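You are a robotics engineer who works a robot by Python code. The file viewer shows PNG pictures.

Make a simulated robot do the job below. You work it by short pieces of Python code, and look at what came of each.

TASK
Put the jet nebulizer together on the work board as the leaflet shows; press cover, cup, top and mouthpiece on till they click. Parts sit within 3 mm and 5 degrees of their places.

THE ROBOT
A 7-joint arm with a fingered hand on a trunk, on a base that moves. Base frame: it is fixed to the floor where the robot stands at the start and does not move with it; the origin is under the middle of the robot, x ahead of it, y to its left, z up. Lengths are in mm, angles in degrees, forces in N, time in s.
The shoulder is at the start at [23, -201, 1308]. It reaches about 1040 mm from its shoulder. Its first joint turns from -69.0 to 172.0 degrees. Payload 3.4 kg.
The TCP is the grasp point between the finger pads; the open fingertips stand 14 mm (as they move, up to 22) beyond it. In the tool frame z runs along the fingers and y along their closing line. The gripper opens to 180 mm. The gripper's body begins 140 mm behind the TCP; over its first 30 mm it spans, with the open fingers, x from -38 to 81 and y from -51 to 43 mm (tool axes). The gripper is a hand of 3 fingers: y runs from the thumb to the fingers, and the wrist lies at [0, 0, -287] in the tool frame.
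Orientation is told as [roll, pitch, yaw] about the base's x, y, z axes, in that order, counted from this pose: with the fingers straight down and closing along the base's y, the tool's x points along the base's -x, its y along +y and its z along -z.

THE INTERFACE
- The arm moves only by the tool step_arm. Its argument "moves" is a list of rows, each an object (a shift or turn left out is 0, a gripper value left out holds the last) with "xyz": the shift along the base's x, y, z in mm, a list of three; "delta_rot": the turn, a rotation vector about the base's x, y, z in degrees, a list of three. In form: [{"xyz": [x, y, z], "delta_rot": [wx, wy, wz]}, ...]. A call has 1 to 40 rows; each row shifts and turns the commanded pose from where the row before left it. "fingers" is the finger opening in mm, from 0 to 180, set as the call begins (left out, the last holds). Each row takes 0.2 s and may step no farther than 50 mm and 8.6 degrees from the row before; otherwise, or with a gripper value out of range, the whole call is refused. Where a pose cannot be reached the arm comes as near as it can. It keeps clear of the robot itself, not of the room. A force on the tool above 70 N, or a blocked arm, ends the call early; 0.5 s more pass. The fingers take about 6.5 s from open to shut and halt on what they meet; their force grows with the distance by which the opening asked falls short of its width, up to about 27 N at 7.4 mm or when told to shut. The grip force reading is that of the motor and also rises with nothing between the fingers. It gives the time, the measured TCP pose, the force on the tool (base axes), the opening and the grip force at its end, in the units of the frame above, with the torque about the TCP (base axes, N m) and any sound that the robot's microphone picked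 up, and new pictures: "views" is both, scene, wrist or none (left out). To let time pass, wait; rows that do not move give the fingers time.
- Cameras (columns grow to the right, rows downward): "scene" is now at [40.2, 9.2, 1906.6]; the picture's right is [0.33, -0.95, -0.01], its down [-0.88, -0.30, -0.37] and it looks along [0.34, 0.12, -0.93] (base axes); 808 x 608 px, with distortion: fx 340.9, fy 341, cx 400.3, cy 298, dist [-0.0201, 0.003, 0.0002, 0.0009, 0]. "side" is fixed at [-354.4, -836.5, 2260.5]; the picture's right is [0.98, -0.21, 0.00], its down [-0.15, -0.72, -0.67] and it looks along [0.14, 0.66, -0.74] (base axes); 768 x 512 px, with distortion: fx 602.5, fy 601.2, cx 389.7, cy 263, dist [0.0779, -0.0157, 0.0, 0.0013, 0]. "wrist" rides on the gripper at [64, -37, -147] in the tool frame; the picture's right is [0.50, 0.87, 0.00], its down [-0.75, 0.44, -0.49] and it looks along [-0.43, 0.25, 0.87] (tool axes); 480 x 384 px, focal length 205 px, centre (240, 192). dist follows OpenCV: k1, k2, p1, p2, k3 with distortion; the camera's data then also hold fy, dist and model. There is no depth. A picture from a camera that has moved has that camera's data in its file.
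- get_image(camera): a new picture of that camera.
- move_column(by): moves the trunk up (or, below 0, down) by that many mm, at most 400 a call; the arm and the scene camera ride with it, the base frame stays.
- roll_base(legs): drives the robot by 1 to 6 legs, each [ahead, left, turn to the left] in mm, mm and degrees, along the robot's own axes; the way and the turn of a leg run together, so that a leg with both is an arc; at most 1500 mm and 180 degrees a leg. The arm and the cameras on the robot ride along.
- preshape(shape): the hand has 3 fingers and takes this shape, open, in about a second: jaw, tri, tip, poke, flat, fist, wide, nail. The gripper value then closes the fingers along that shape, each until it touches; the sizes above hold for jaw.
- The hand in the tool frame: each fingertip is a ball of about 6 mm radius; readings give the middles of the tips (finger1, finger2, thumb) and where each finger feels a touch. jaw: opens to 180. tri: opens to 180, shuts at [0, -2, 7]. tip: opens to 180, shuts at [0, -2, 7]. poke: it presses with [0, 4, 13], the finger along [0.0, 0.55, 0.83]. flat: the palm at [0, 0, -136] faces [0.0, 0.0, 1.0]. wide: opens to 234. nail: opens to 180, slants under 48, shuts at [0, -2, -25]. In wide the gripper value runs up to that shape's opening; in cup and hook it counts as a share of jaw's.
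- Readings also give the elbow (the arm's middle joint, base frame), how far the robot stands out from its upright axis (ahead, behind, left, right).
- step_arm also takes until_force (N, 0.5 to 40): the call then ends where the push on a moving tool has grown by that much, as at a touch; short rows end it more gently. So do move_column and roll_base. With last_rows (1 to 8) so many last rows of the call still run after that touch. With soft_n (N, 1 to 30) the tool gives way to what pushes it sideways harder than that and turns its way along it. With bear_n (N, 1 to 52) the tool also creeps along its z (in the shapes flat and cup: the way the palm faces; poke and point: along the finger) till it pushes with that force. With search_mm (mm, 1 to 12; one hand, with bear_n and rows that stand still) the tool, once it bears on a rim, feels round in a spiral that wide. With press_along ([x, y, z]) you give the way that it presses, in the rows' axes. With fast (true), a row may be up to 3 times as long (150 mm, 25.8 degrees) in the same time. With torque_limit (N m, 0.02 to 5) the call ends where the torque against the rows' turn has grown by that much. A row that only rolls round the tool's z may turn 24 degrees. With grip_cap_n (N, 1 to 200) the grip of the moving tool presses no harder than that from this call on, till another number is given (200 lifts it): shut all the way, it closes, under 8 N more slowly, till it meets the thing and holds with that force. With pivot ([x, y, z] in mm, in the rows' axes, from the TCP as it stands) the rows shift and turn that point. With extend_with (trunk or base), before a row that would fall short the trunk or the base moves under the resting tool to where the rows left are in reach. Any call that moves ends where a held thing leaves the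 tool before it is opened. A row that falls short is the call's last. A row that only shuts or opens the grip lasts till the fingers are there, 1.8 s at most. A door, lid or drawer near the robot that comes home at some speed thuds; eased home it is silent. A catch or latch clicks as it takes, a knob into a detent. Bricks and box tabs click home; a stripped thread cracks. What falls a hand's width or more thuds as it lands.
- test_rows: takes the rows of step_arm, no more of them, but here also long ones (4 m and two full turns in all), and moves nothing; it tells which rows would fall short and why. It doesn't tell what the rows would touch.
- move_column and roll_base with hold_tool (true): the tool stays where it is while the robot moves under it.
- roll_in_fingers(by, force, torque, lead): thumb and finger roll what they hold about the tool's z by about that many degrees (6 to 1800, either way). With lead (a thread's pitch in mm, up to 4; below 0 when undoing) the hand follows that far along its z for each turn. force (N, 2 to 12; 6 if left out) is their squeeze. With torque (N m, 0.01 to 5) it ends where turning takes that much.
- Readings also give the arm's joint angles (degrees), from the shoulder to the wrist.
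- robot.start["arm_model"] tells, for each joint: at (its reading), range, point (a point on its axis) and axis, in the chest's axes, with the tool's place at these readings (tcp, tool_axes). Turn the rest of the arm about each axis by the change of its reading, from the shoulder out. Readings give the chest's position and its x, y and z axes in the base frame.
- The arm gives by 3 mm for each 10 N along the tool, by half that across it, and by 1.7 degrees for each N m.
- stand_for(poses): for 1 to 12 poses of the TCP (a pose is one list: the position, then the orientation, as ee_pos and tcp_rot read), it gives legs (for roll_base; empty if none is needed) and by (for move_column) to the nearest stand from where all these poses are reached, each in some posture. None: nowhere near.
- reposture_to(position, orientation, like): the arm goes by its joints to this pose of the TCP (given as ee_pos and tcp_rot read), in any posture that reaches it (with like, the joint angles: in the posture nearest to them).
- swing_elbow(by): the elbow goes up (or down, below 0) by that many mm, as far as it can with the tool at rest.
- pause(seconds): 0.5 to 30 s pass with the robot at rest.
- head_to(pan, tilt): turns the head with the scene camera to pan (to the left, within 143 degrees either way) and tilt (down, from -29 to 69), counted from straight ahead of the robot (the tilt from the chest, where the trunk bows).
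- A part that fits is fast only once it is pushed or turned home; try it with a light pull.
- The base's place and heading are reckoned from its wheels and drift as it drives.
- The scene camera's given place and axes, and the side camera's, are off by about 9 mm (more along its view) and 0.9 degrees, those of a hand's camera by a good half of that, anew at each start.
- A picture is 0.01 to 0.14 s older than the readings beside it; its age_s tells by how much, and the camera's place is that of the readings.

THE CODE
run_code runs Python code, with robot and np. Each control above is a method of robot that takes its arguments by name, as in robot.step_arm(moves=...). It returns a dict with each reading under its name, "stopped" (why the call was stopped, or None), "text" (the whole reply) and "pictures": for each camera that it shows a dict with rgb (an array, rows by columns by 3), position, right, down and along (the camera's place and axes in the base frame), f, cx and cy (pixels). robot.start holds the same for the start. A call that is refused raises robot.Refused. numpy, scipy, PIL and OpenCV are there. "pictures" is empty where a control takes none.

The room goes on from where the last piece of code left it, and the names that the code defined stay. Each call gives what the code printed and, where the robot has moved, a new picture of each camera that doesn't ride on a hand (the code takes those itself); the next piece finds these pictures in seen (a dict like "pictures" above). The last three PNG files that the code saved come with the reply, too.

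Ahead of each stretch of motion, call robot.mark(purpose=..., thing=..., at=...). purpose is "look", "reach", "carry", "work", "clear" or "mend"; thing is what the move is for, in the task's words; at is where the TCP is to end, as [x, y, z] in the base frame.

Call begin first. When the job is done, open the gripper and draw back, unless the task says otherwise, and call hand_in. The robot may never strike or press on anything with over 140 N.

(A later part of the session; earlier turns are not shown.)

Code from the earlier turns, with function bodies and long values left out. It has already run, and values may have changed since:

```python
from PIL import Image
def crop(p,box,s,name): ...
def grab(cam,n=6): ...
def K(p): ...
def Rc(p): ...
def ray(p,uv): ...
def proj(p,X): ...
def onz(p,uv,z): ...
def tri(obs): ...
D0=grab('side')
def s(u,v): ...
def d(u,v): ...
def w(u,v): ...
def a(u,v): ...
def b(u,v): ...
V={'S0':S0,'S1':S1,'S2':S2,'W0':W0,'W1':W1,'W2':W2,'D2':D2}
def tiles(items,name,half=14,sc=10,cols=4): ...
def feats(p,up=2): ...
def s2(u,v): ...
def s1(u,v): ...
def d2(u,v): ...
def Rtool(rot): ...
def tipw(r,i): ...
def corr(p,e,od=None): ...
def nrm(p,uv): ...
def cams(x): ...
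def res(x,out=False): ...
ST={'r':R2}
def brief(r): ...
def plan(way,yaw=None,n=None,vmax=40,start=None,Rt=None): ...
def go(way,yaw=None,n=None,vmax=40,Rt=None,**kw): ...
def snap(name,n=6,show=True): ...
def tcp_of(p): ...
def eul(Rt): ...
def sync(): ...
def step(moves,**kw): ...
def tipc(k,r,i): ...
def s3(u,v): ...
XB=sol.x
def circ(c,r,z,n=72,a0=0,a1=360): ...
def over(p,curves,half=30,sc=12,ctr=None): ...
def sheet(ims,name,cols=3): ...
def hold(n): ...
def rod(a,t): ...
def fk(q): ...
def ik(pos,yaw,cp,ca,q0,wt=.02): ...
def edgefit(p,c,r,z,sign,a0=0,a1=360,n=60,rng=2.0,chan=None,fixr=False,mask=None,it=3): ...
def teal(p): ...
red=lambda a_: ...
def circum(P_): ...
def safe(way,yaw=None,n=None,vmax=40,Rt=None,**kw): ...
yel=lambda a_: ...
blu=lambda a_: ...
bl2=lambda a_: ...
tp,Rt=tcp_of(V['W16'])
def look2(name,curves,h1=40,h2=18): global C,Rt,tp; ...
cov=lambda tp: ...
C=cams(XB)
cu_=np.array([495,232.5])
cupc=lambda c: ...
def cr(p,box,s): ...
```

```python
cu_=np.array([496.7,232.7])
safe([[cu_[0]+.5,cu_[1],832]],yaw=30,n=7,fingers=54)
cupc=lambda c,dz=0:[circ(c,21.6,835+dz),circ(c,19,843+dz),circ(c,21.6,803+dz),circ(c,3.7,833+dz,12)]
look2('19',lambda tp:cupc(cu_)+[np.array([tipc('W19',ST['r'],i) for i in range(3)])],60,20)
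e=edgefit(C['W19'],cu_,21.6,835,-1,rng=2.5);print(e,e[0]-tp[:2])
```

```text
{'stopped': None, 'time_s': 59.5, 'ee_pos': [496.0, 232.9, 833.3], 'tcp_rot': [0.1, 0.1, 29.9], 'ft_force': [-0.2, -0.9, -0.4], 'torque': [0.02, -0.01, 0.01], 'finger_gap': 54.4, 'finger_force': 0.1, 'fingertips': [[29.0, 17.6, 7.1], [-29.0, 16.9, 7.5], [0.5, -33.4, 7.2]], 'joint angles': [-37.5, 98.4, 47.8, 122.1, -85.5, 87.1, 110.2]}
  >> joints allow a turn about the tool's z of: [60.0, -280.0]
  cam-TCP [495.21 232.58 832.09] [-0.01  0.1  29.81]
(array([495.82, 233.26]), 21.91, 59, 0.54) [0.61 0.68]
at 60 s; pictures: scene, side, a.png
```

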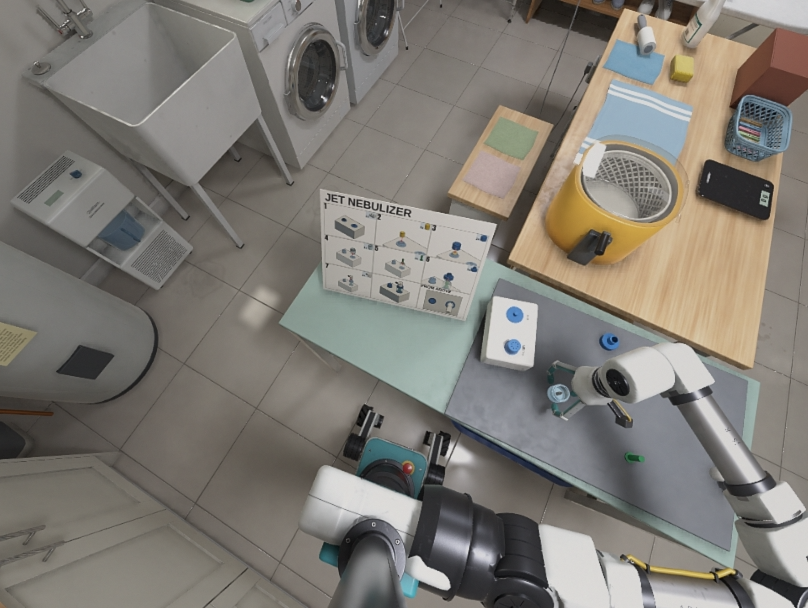

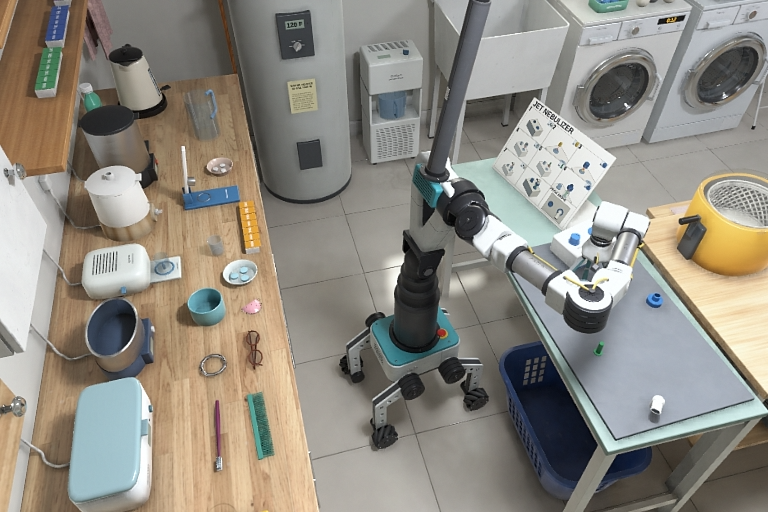

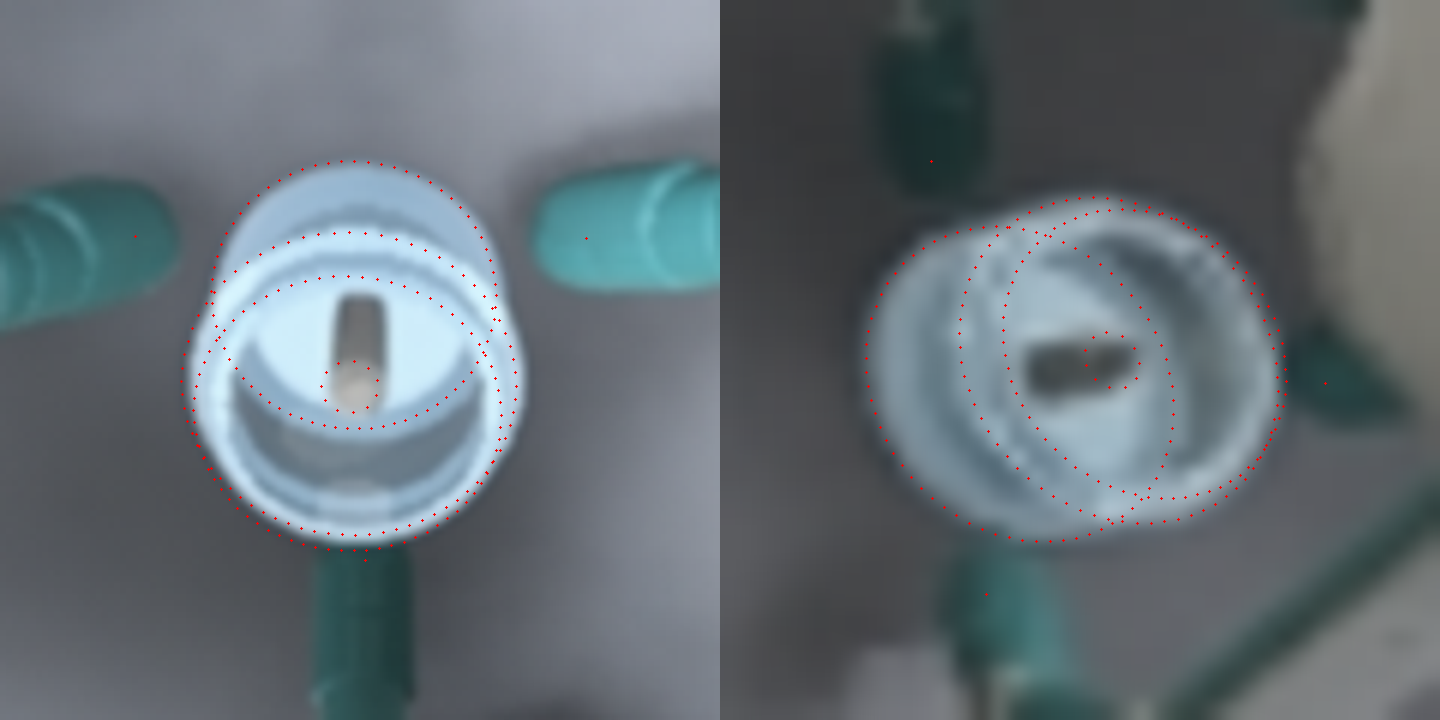

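```python
step([{'xyz':[1.3,.4,0]}]+hold(4),fingers=0,grip_cap_n=18)
TO=[ST['r']['touch']];cc,rr=circum(TO[0]);print(cc,rr)
look2('20',lambda tp:cupc(tp[:2]+(Rt@np.r_[cc,0])[:2]),60,20)
```

```text
{'stopped': None, 'time_s': 60.9, 'ee_pos': [497.5, 233.2, 833.3], 'tcp_rot': [0.1, 0.0, 29.9], 'ft_force': [1.5, -0.2, -0.3], 'torque': [-0.02, -0.01, 0.0], 'finger_gap': 38.0, 'finger_force': 18.1, 'fingertips': [[22.1, 12.2, 7.1], [-22.0, 12.7, 7.6], [0.1, -21.9, 5.5]], 'joint angles': [-37.5, 98.5, 47.7, 121.9, -85.5, 86.9, 110.2]}
  >> mean force: [0.04, 0.01, 0.05]
  >> touch: [[19.6, 12.0, 7.1], [-18.9, 12.3, 6.5], [-0.5, -19.3, 5.8]]
  >> joints allow a turn about the tool's z of: [60.0, -280.0]
  cam-TCP [496.87 232.82 832.64] [ 0.    0.05 29.75]
[0.27 2.31] 21.62107329400457
at 61 s; pictures: scene, side, a.png
```

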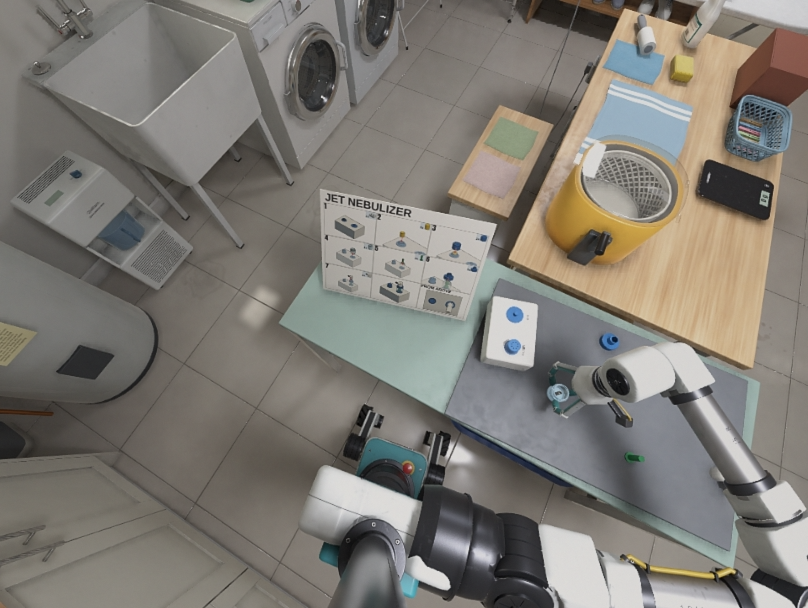

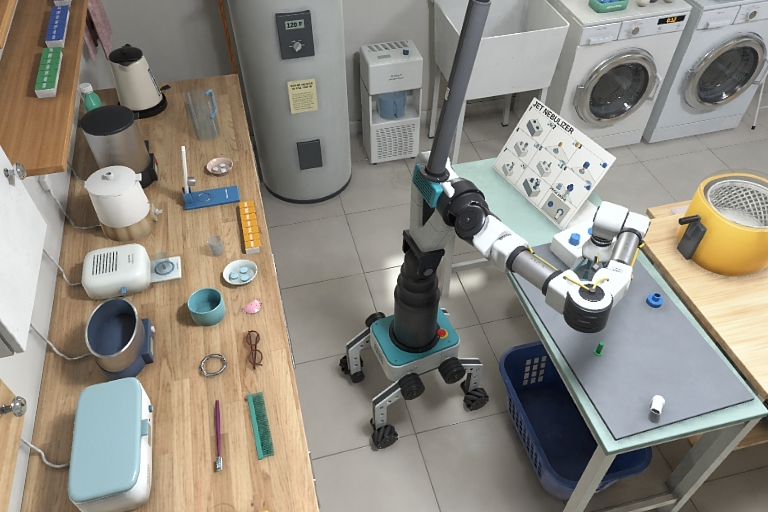

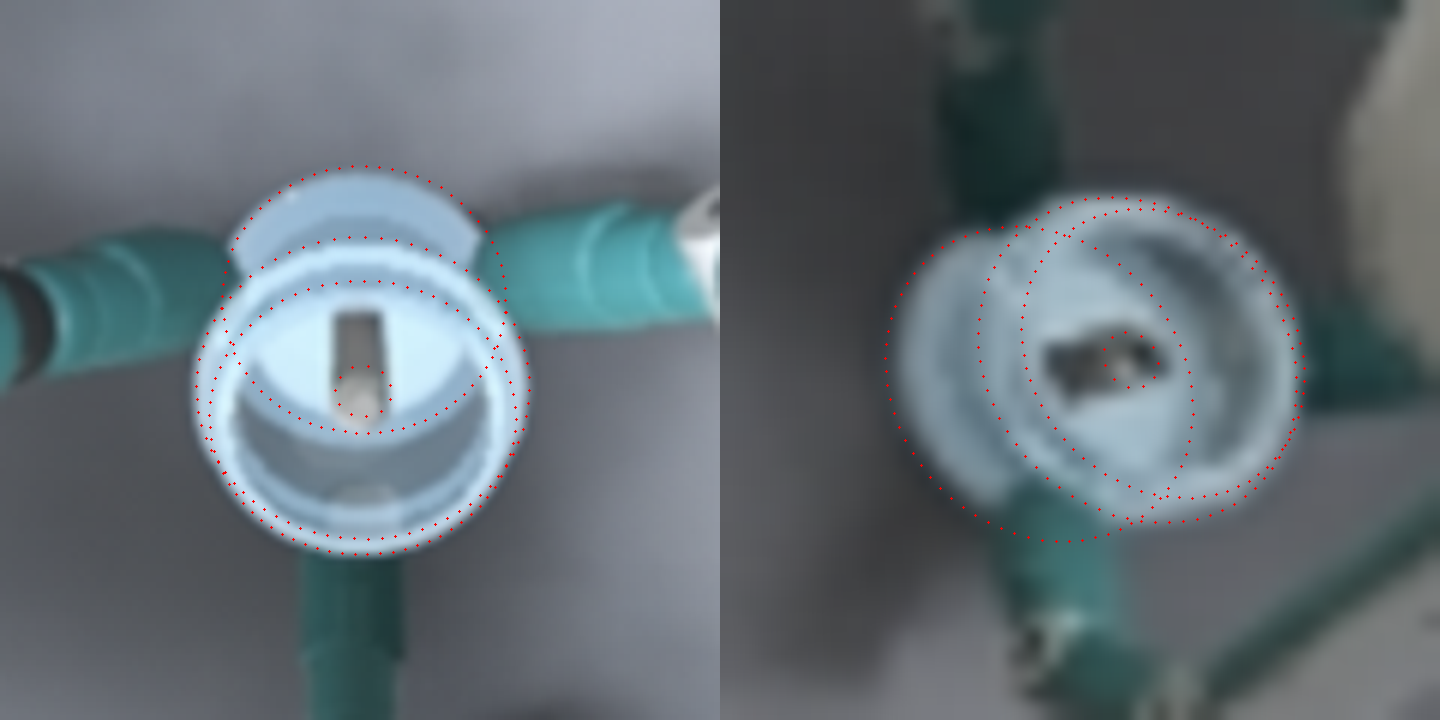

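```python
robot.mark(purpose="carry",thing="cup",at=[609.5,416,910])
safe([[497,233,975],[590,390,985],[609.5,416,980],[609.5,416,940]],yaw=30,n=17)
TO.append(ST['r']['touch']);cc,rr=circum(np.mean(TO,0));print(cc,rr)
ou=np.array([608.5,418.3])
look2('21',lambda tp:cupc(tp[:2]+(Rt@np.r_[cc,0])[:2],tp[2]-832.6)+[circ(ou,22,869)],60,20)
crop(V['W21'],(0,0,480,384),2.5,'w.png')
nip=lambda c:[circ(c,22.2,869),circ(c,4.5,869,16),circ(c,4.5,883,16)]
sheet([over(C['W9'],nip([608.9,419.5]),25,14),over(C['W16'],nip([608.4,418.6]),25,14)],'b.png',2)
```

```text
{'stopped': None, 'time_s': 64.7, 'ee_pos': [610.2, 416.8, 940.1], 'tcp_rot': [0.0, 0.0, 29.9], 'ft_force': [0.1, -0.7, -0.3], 'torque': [-0.02, 0.02, 0.0], 'finger_gap': 38.5, 'finger_force': 18.1, 'fingertips': [[22.3, 14.6, 7.3], [-22.0, 12.7, 7.6], [0.1, -21.9, 5.5]], 'joint angles': [-45.0, 135.6, 59.7, 96.5, -66.6, 83.6, 116.3]}
  >> touch: [[18.2, 13.5, 7.1], [-18.7, 12.9, 7.5], [-0.1, -20.2, 5.8]]
  >> joints allow a turn about the tool's z of: [60.0, -290.0]
  cam-TCP [608.54 416.2  939.52] [ 0.06  0.11 29.79]
[0.09 1.94] 21.692935890347343
at 65 s; pictures: scene, side, a.png, w.png, b.png
```

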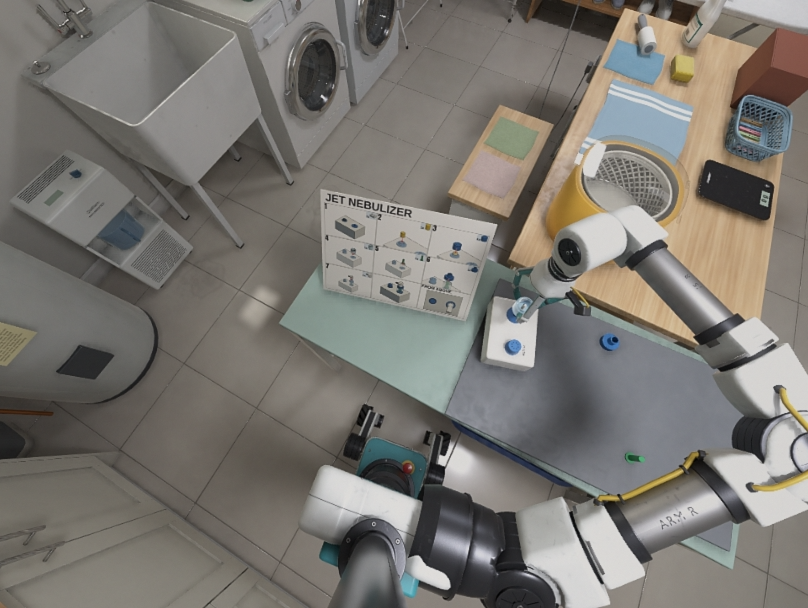

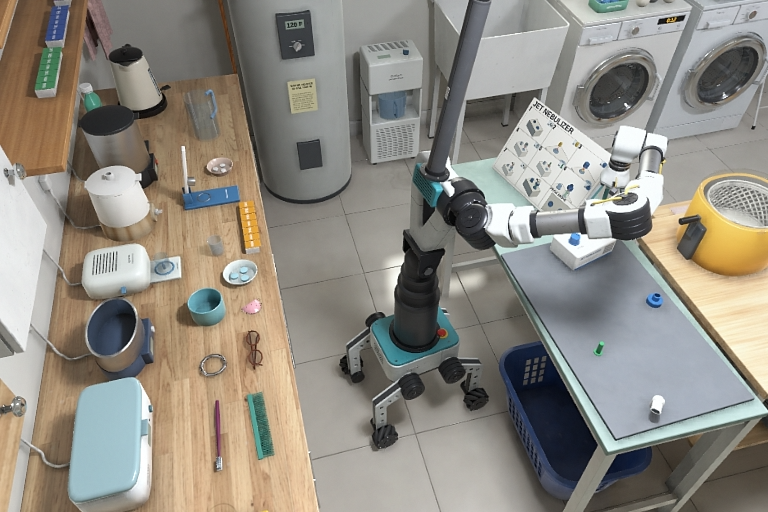

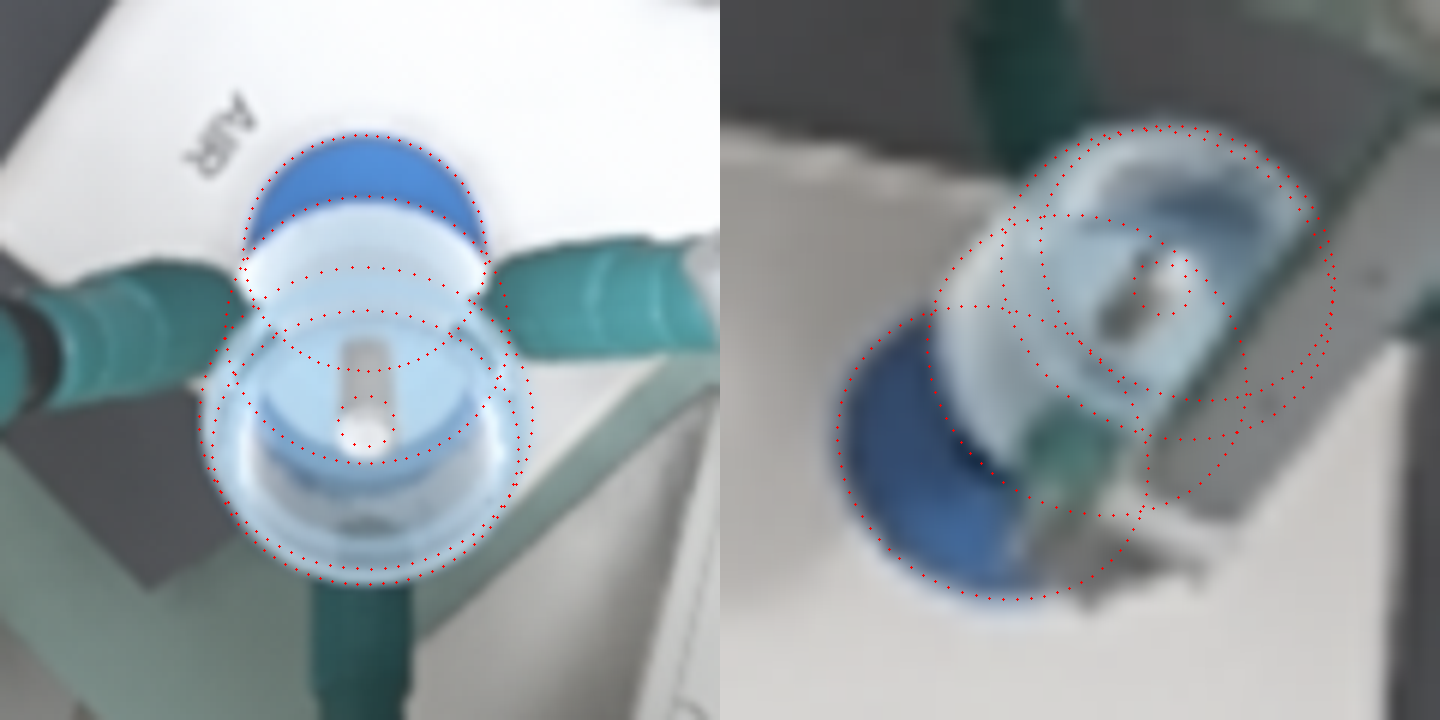

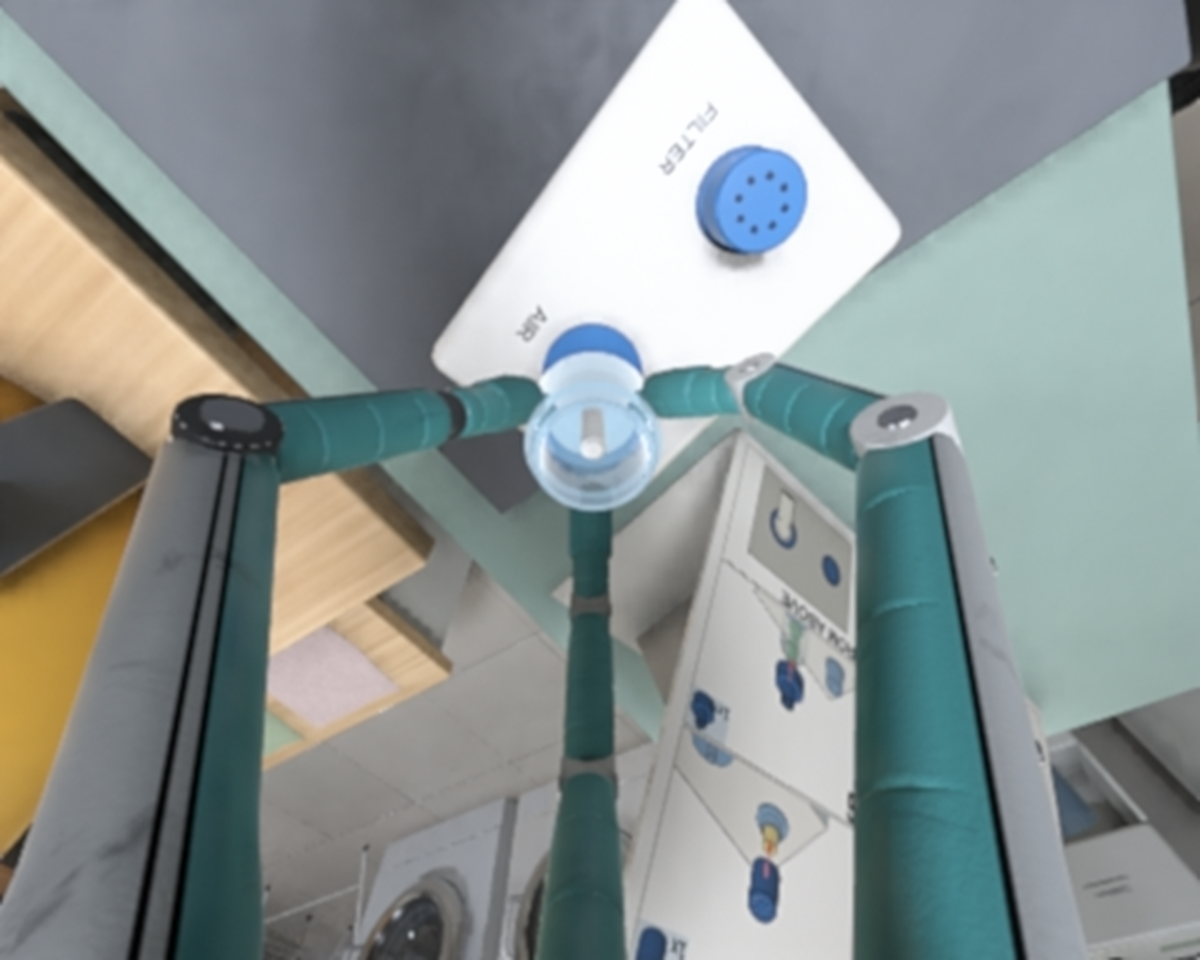

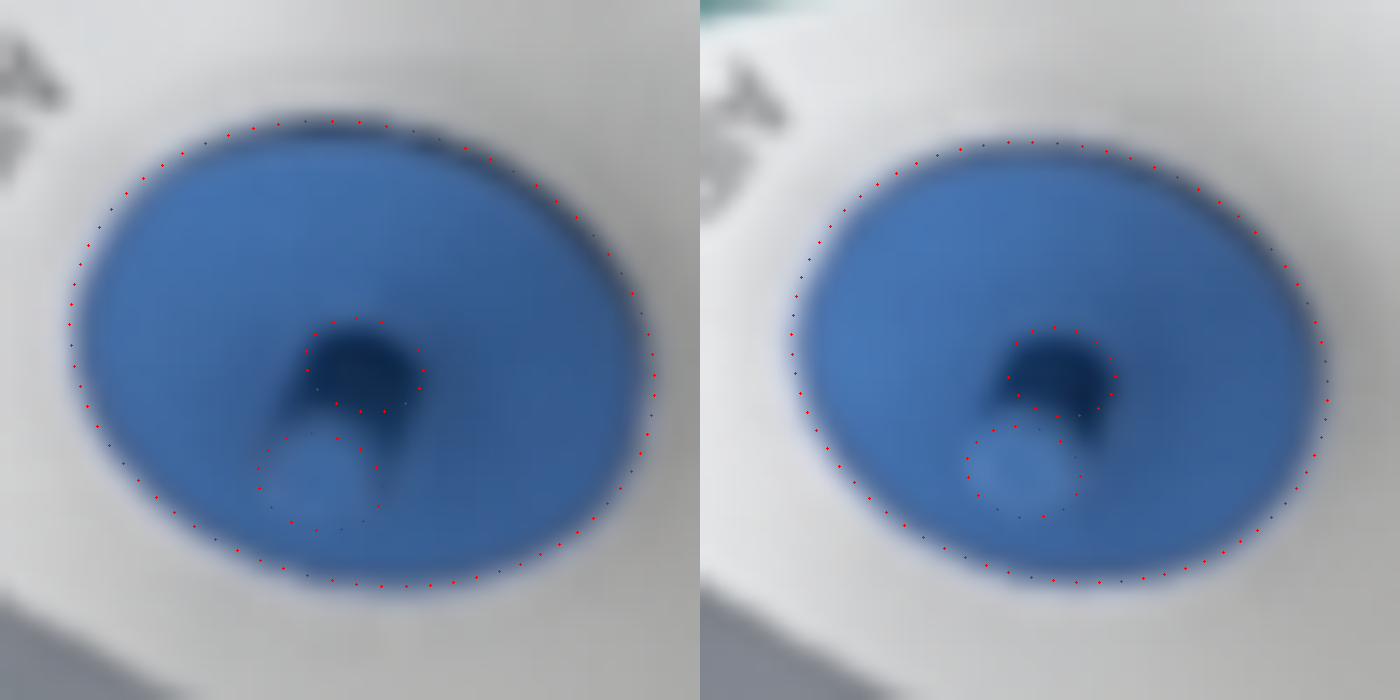

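```python
p=C['W21']
dd=edgefit(p,ou,22,869,1,175,305,chan=red,fixr=True,rng=3);cb=edgefit(p,ou,21.6,tp[2]-29.6,-1,195,285,chan=red,fixr=True,rng=3)
ax=tp[:2]+(Rt@np.r_[cc,0])[:2];print(dd,cb,ax)
print('ref on table',edgefit(C['W19'],cu_,21.6,803,-1,195,285,fixr=True,rng=3))
dl=dd[0]-(cb[0]+ax)/2;print(dl)
assert np.abs(dl).max()<2.5
step([{'xyz':[dl[0]/2,dl[1]/2,-4]},{'xyz':[dl[0]/2,dl[1]/2,-5]},{'xyz':[0,0,-4]}]+[{'xyz':[0,0,-2]}]*10,until_force=5)
cupv=lambda tp:cupc(tp[:2]+(Rt@np.r_[cc,0])[:2],tp[2]-832.6)+[circ(ou,22,869)]
look2('22',cupv,60,20)
```

```text
(array([608.3, 418.4]), 22.0, 60, 0.21) (array([608.02, 418.4 ]), 21.6, 60, 0.13) [607.49 417.84]
ref on table (array([496.23, 233.57]), 21.6, 60, 0.09)
[0.55 0.28]
{'stopped': "stopped in row 13: the force on the tool changed by as much as was asked; the commanded pose now lies on the row's line, as far along as the tool got", 'time_s': 68.2, 'ee_pos': [611.2, 416.8, 910.4], 'tcp_rot': [0.2, 0.0, 29.9], 'ft_force': [-0.5, 1.8, 2.1], 'torque': [0.05, 0.04, -0.02], 'finger_gap': 39.1, 'finger_force': 17.3, 'fingertips': [[22.3, 14.6, 7.3], [-21.2, 14.1, 5.4], [0.1, -21.9, 5.5]], 'joint angles': [-47.9, 135.2, 59.2, 97.5, -68.8, 80.8, 117.0]}
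  >> touch: [[18.4, 12.1, 7.6], [-19.1, 12.7, 5.6], [-0.1, -19.0, 6.0]]
  >> joints allow a turn about the tool's z of: [60.0, -290.0]
  >> heard: snap
  >> stopped in row 13: the force on the tool changed by as much as was asked; the commanded pose now lies on the row's line, as far along as the tool got
  cam-TCP [610.76 416.   908.67] [ 0.19 -0.04 29.81]
at 68 s; pictures: scene, side, a.png
```

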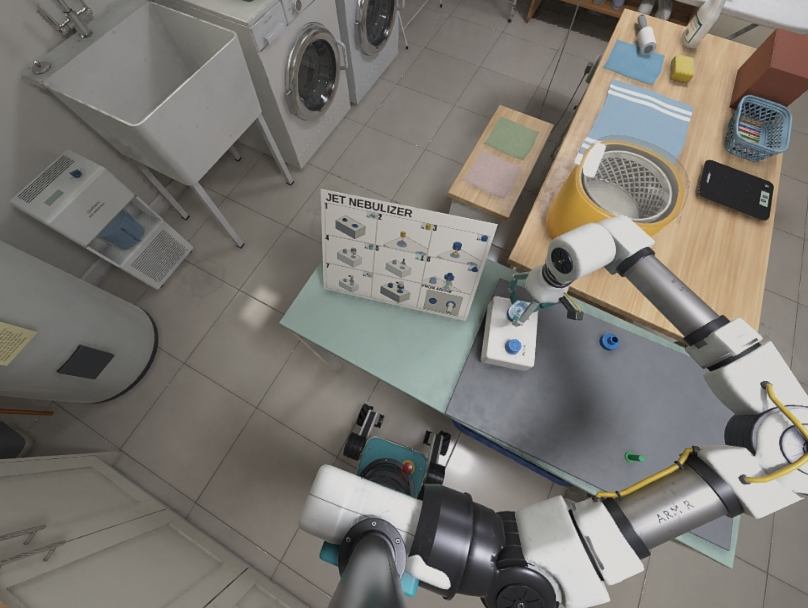

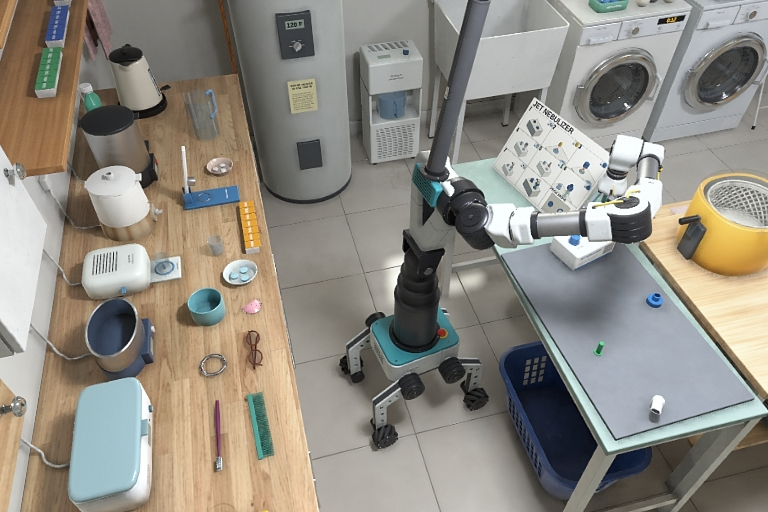

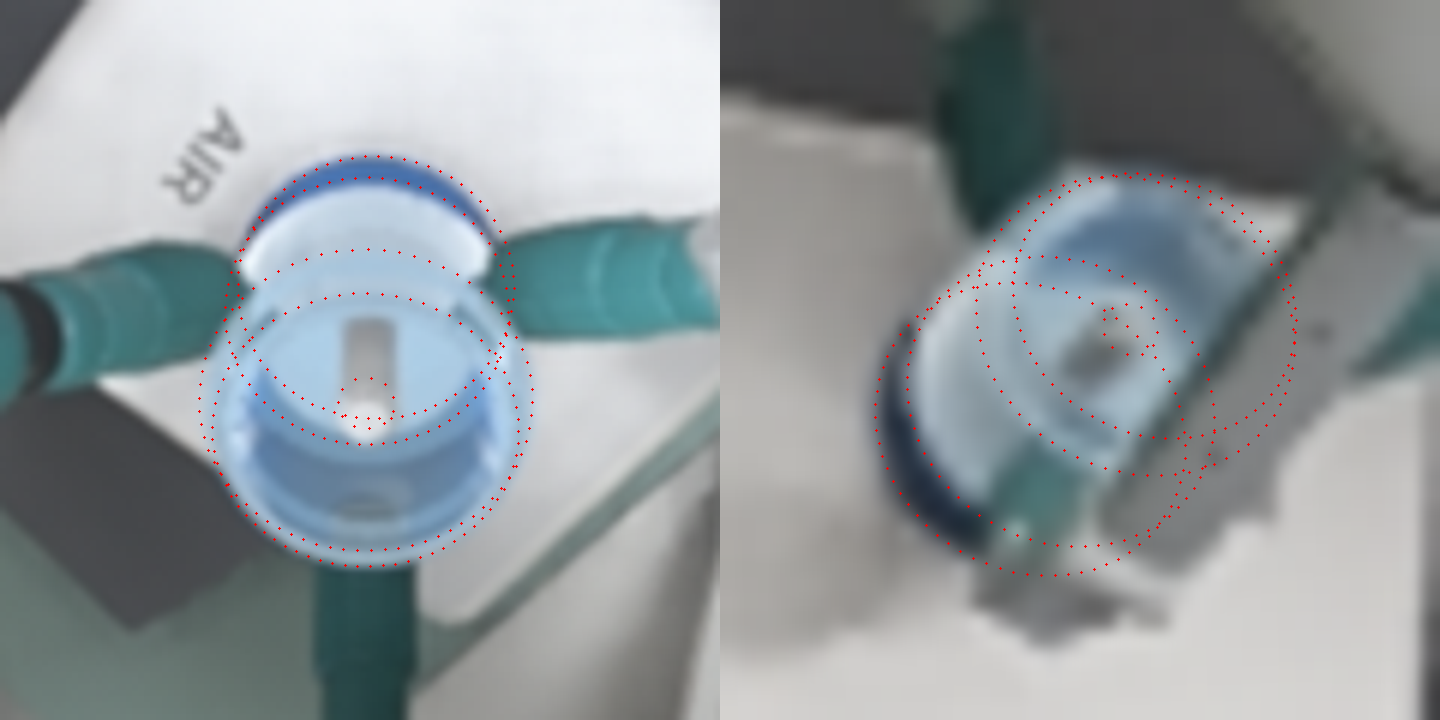

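```python
robot.mark(purpose="work",thing="cup",at=[610.5,416.5,909])
r=step([{'xyz':[0,0.3,-1.2]},{'xyz':[0,0,-1.2]}]+hold(2))
fz=r['mean force'][2];up=min((fz+2.5)/1.9,6)
r=step([{'xyz':[0,0.2,up/2]},{'xyz':[0,0.2,up/2]}]+hold(3))
```

```text
{'stopped': None, 'time_s': 69.1, 'ee_pos': [611.3, 416.9, 910.1], 'tcp_rot': [0.2, 0.0, 29.9], 'ft_force': [-1.2, 0.8, 4.2], 'torque': [0.06, 0.02, 0.0], 'finger_gap': 39.2, 'finger_force': 18.4, 'fingertips': [[22.3, 14.6, 7.3], [-21.2, 14.1, 5.4], [0.1, -21.9, 5.5]], 'joint angles': [-48.0, 135.3, 59.2, 97.4, -68.7, 80.7, 116.9]}
  >> mean force: [-1.97, 0.22, 4.79]
  >> touch: [[19.0, 13.2, 6.9], [-18.3, 12.0, 5.8], [-0.3, -19.4, 6.6]]
  >> joints allow a turn about the tool's z of: [60.0, -290.0]
  cam-TCP [610.95 416.11 908.37] [ 0.2  -0.04 29.81]
{'stopped': None, 'time_s': 70.2, 'ee_pos': [611.1, 417.3, 910.8], 'tcp_rot': [0.1, 0.0, 29.9], 'ft_force': [-0.7, -0.6, -0.4], 'torque': [-0.02, 0.02, -0.01], 'finger_gap': 38.3, 'finger_force': 17.9, 'fingertips': [[22.3, 14.6, 7.3], [-21.2, 14.1, 5.4], [0.1, -21.9, 5.5]], 'joint angles': [-47.8, 135.5, 59.1, 97.5, -68.7, 80.8, 117.1]}
  >> mean force: [-0.23, -0.37, 0.17]
  >> touch: [[18.8, 12.5, 7.0], [-18.1, 12.0, 6.2], [-0.2, -18.9, 5.8]]
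  >> joints allow a turn about the tool's z of: [60.0, -290.0]
  cam-TCP [610.2  417.51 910.87] [ 0.05  0.14 29.76]
at 70 s; pictures: scene, side
```

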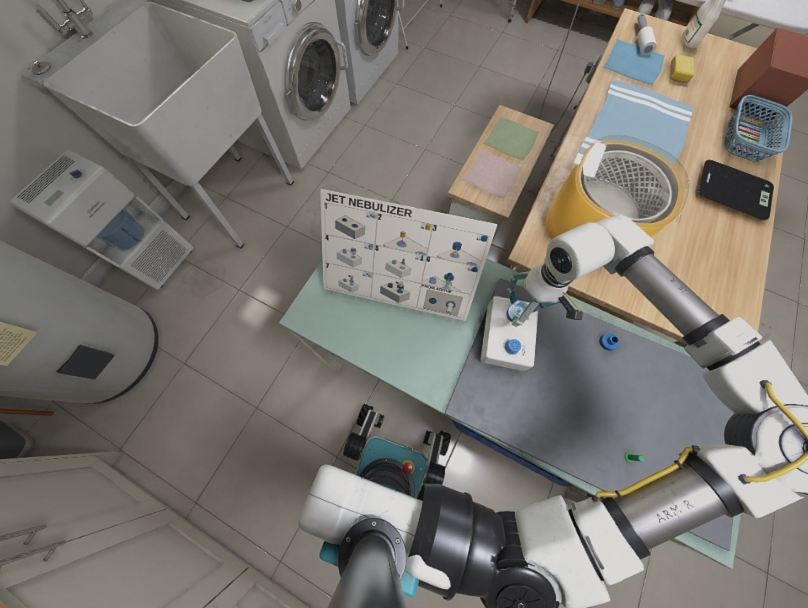

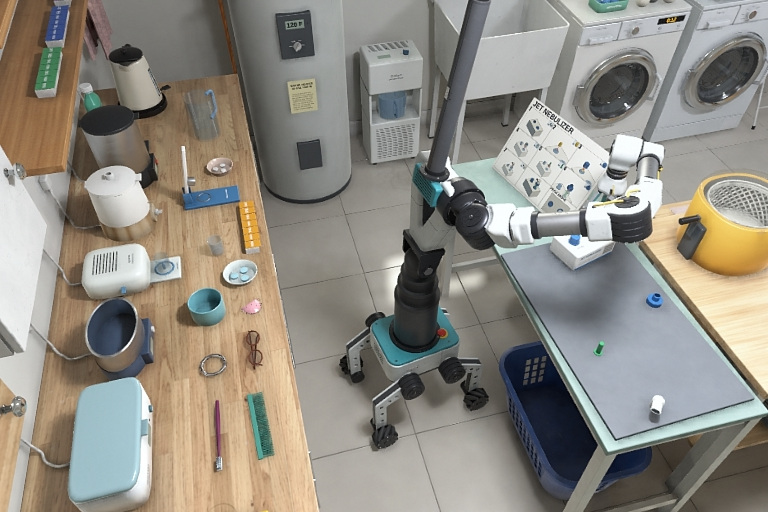

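```python
r=step([{'xyz':[0,0,2]}]+hold(3))
```

```text
{'stopped': None, 'time_s': 71.2, 'ee_pos': [610.3, 417.5, 910.4], 'tcp_rot': [0.1, 0.0, 29.9], 'ft_force': [-1.1, 0.2, -4.3], 'torque': [-0.01, -0.05, -0.03], 'finger_gap': 38.2, 'finger_force': 18.1, 'fingertips': [[22.3, 14.6, 7.3], [-21.2, 14.1, 5.4], [0.1, -21.9, 7.3]], 'joint angles': [-47.6, 135.4, 59.1, 97.6, -68.7, 80.8, 117.2]}
  >> mean force: [-0.08, 0.38, -3.66]
  >> touch: [[18.6, 13.4, 7.3], [-18.1, 11.4, 5.9], [0.5, -18.9, 7.4]]
  >> joints allow a turn about the tool's z of: [60.0, -290.0]
  cam-TCP [610.25 417.35 911.3 ] [ 0.04  0.12 29.77]
at 71 s; pictures: scene, side
```

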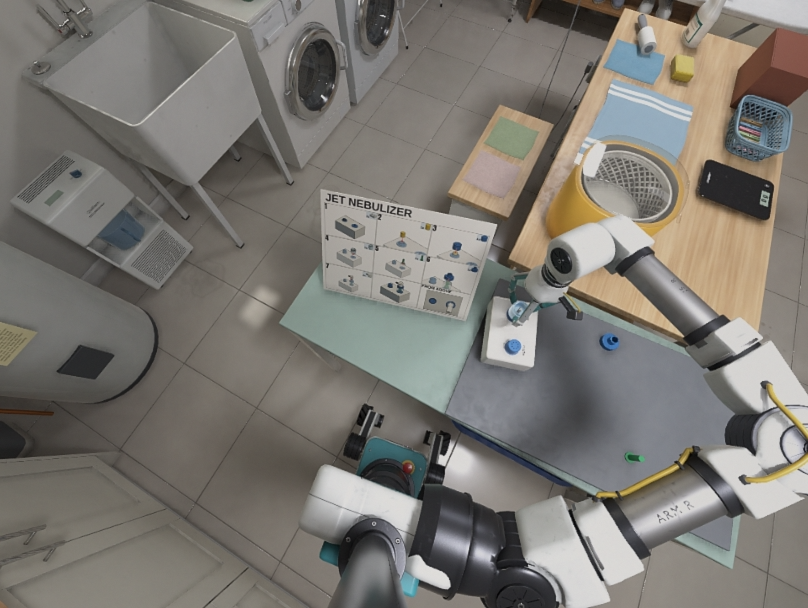

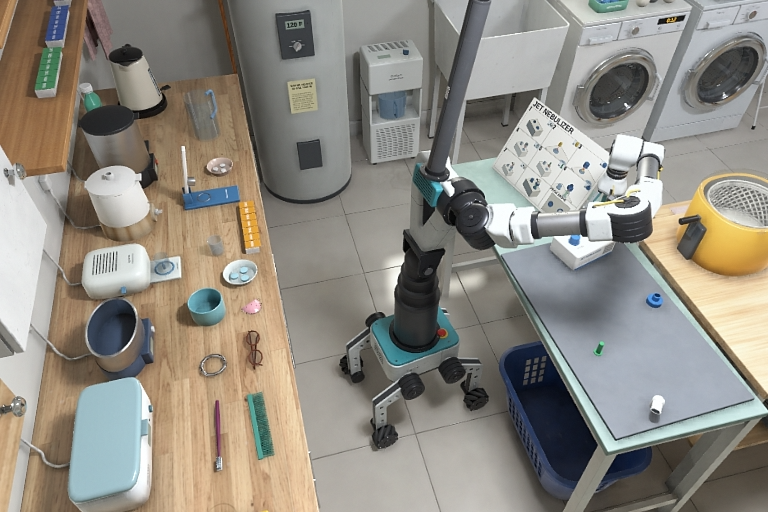

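```python
robot.mark(purpose="clear",thing="cup",at=[610,417.5,965])
step([{'xyz':[-.5,.5,-1.8]}]+hold(2),fingers=54)
safe([[609,418,968]],n=5)
look2('23',lambda tp:cupc(ou,77.4)+[circ(ou,22,869)],40,20)
robot.mark(purpose="reach",thing="green insert",at=[451,17.5,841])
safe([[480,80,955],[451,17.5,890]],yaw=30,n=18,fingers=34)
snap('W24');C=cams(XB)
gr=np.array([451,17.5]);grc=lambda c,dz=0,c2=None:[circ(c,6.5,838.5+dz,24),circ(c if c2 is None else c2,13,795.5+dz,40)]
sheet([over(C['W24'],grc(gr),30,12),over(C['W13'],grc(gr),30,12)],'b.png',2)
```

```text
{'stopped': None, 'time_s': 72.4, 'ee_pos': [611.5, 417.9, 911.3], 'tcp_rot': [0.1, 0.0, 29.9], 'ft_force': [-0.7, -0.5, -0.8], 'torque': [0.01, -0.01, 0.04], 'finger_gap': 55.1, 'finger_force': 0.1, 'fingertips': [[28.6, 17.2, 7.3], [-28.4, 16.9, 7.0], [-0.5, -33.0, 6.6]], 'joint angles': [-47.7, 135.5, 59.1, 97.5, -68.6, 80.8, 117.1]}
  >> mean force: [0.23, -0.63, -0.48]
  >> joints allow a turn about the tool's z of: [60.0, -290.0]
  cam-TCP [610.94 418.48 911.75] [ 0.1   0.01 29.74]
{'stopped': None, 'time_s': 73.7, 'ee_pos': [608.8, 418.2, 967.7], 'tcp_rot': [0.1, 0.0, 29.9], 'ft_force': [-0.1, 0.3, 0.7], 'torque': [-0.02, 0.04, -0.01], 'finger_gap': 55.1, 'finger_force': 0.1, 'fingertips': [[28.6, 17.2, 7.3], [-28.4, 16.9, 7.0], [-0.5, -33.0, 6.6]], 'joint angles': [-43.6, 136.0, 61.0, 95.2, -65.2, 86.1, 115.9]}
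  >> joints allow a turn about the tool's z of: [60.0, -290.0]
  cam-TCP [608.48 418.66 966.18] [ 0.03 -0.05 29.82]
{'stopped': None, 'time_s': 77.8, 'ee_pos': [451.7, 15.7, 891.2], 'tcp_rot': [0.1, 0.0, 29.9], 'ft_force': [0.2, -0.3, -0.5], 'torque': [0.0, -0.04, 0.02], 'finger_gap': 35.0, 'finger_force': 0.1, 'fingertips': [[20.7, 11.0, 7.7], [-19.8, 11.7, 6.7], [-0.2, -22.9, 7.1]], 'joint angles': [-47.7, 70.1, 80.2, 110.5, -93.3, 113.1, 72.8]}
  >> joints allow a turn about the tool's z of: [100.0, -240.0]
  cam-TCP [451.59  13.87 891.78] [ 0.08 -0.02 29.87]
at 78 s; pictures: scene, side, a.png, w.png, b.png
```

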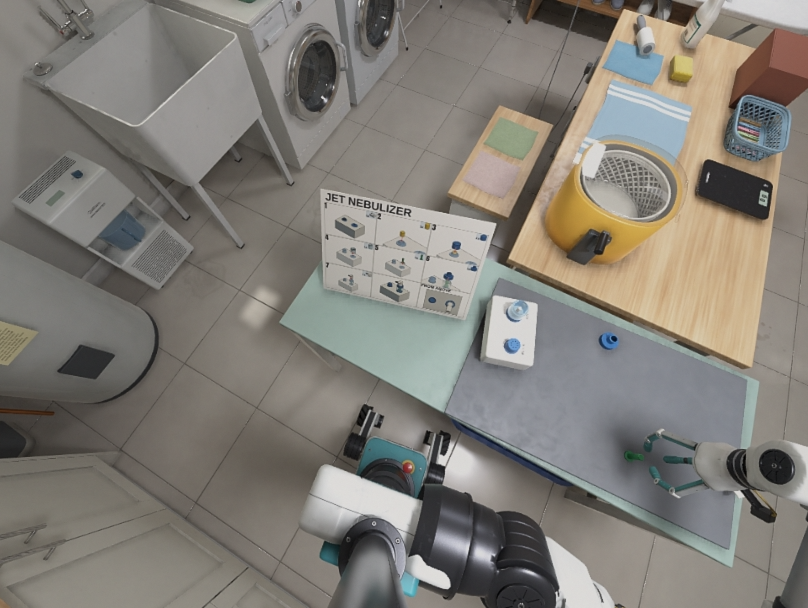

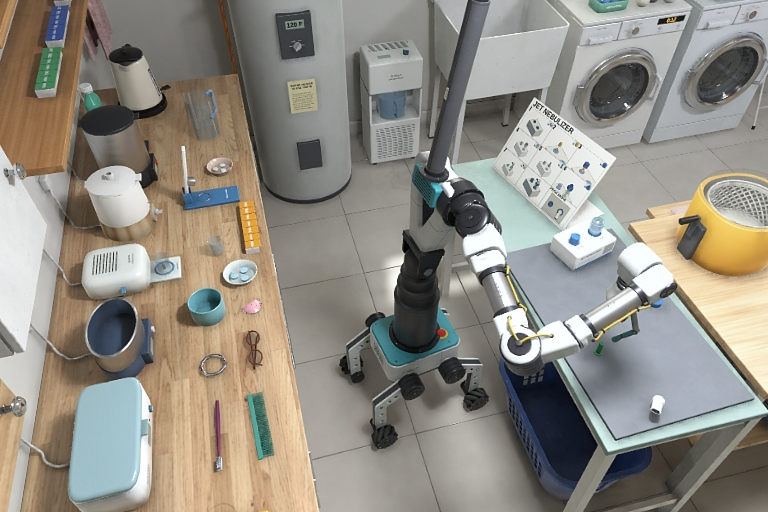

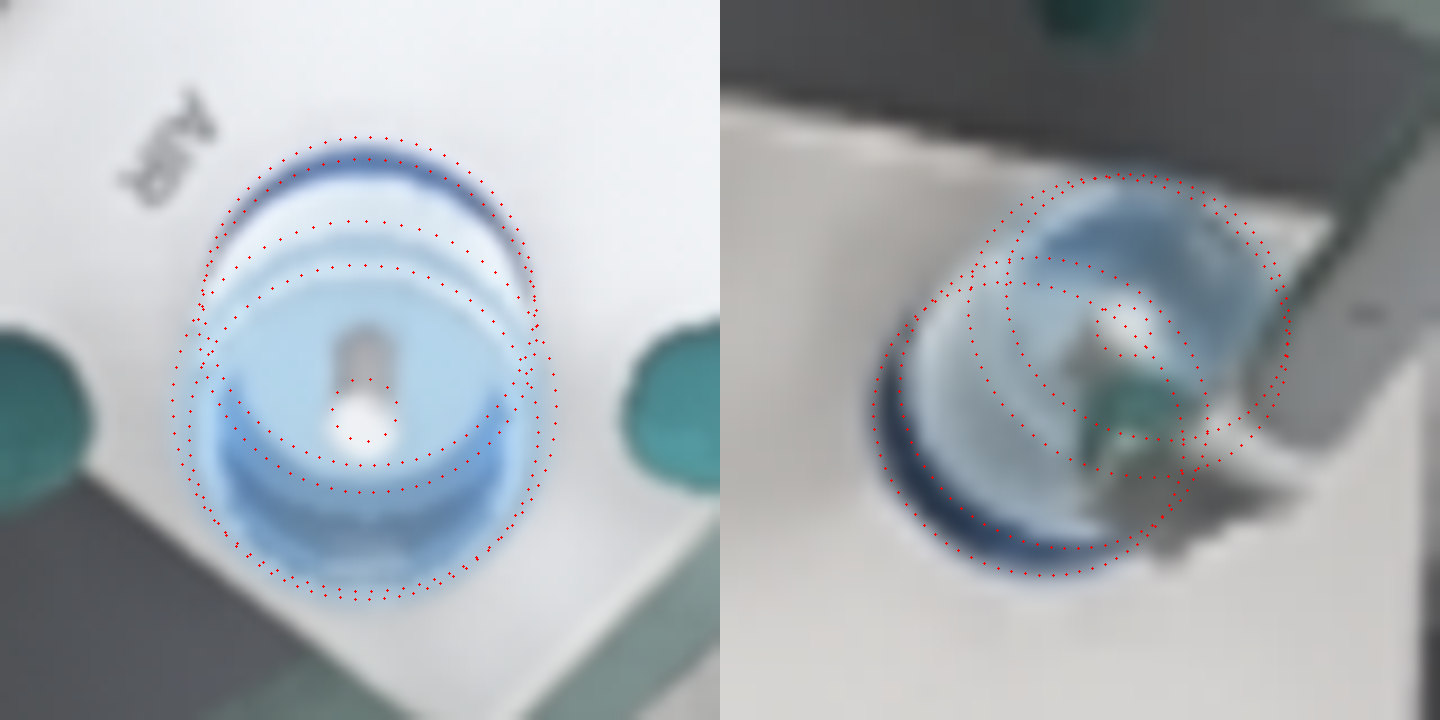

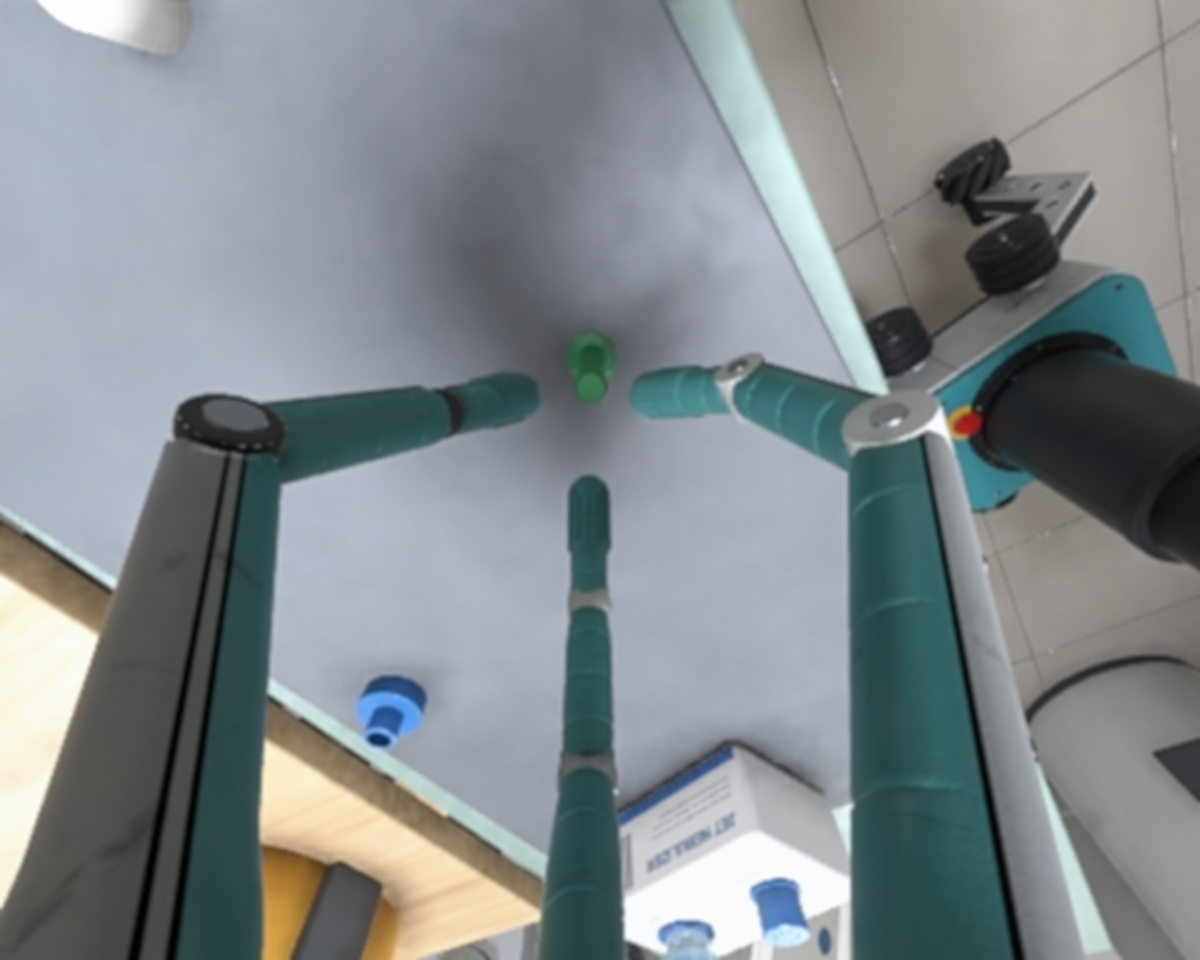

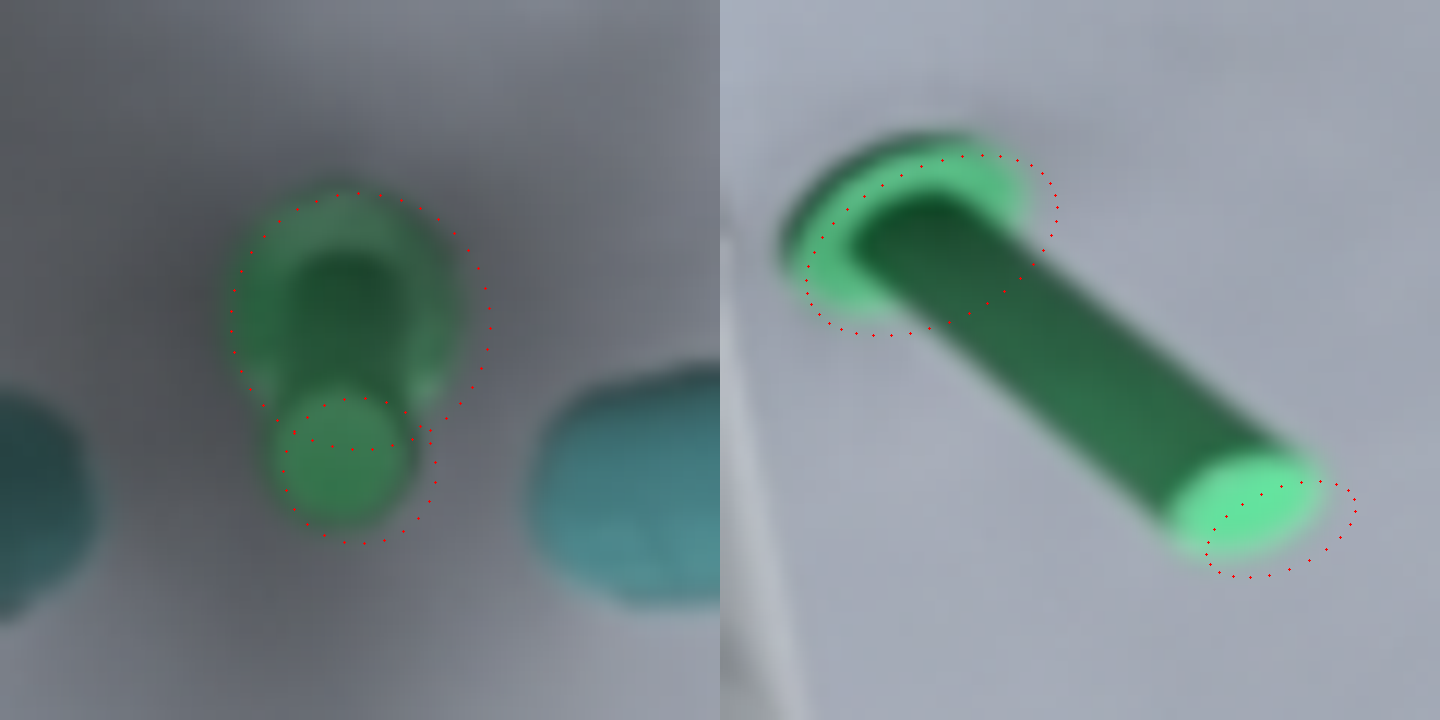

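```python
grn=lambda a_:a_[...,1]-(a_[...,0]+a_[...,2])/2
p=C['W24']
e=edgefit(p,[451.9,15.4],6.5,838,-1,-30,150,chan=grn);e2=edgefit(p,[451.9,15.4],12,794,-1,110,370,chan=grn);print(e,e2)
gr=(e[0]+e2[0])/2
safe([[gr[0]+1.2,gr[1]-.3,840.5]],yaw=30,n=7,fingers=24)
grc=lambda c,dz=0,c2=None:[circ(c,6.5,838+dz,24),circ(c if c2 is None else c2,12,794+dz,40)]
look2('25',lambda tp:grc(gr)+[np.array([tipc('W25',ST['r'],i) for i in range(3)])],40,20)
p=C['W25']
e=edgefit(p,gr,6.5,838,-1,-30,150,chan=grn);e2=edgefit(p,gr,12,794,-1,130,350,chan=grn);print(e,e2,e2[0]-tp[:2])
```

```text
(array([451.97,  15.59]), 6.05, 60, 0.06) (array([452.02,  15.87]), 11.99, 60, 0.25)
{'stopped': None, 'time_s': 79.7, 'ee_pos': [452.1, 18.1, 839.2], 'tcp_rot': [0.1, 0.0, 30.4], 'ft_force': [0.5, -0.4, 0.3], 'torque': [-0.01, -0.02, -0.03], 'finger_gap': 24.3, 'finger_force': 0.0, 'fingertips': [[15.7, 9.1, 7.2], [-15.0, 8.0, 7.3], [-0.3, -18.5, 6.7]], 'joint angles': [-48.7, 67.6, 73.8, 111.8, -96.3, 106.3, 71.7]}
  >> joints allow a turn about the tool's z of: [100.0, -240.0]
  cam-TCP [451.34  17.94 839.65] [ 0.17  0.05 30.3 ]
(array([450.84,  17.63]), 6.16, 60, 0.13) (array([450.73,  17.38]), 11.74, 60, 0.22) [-0.61 -0.56]
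at 80 s; pictures: scene, side, a.png
```

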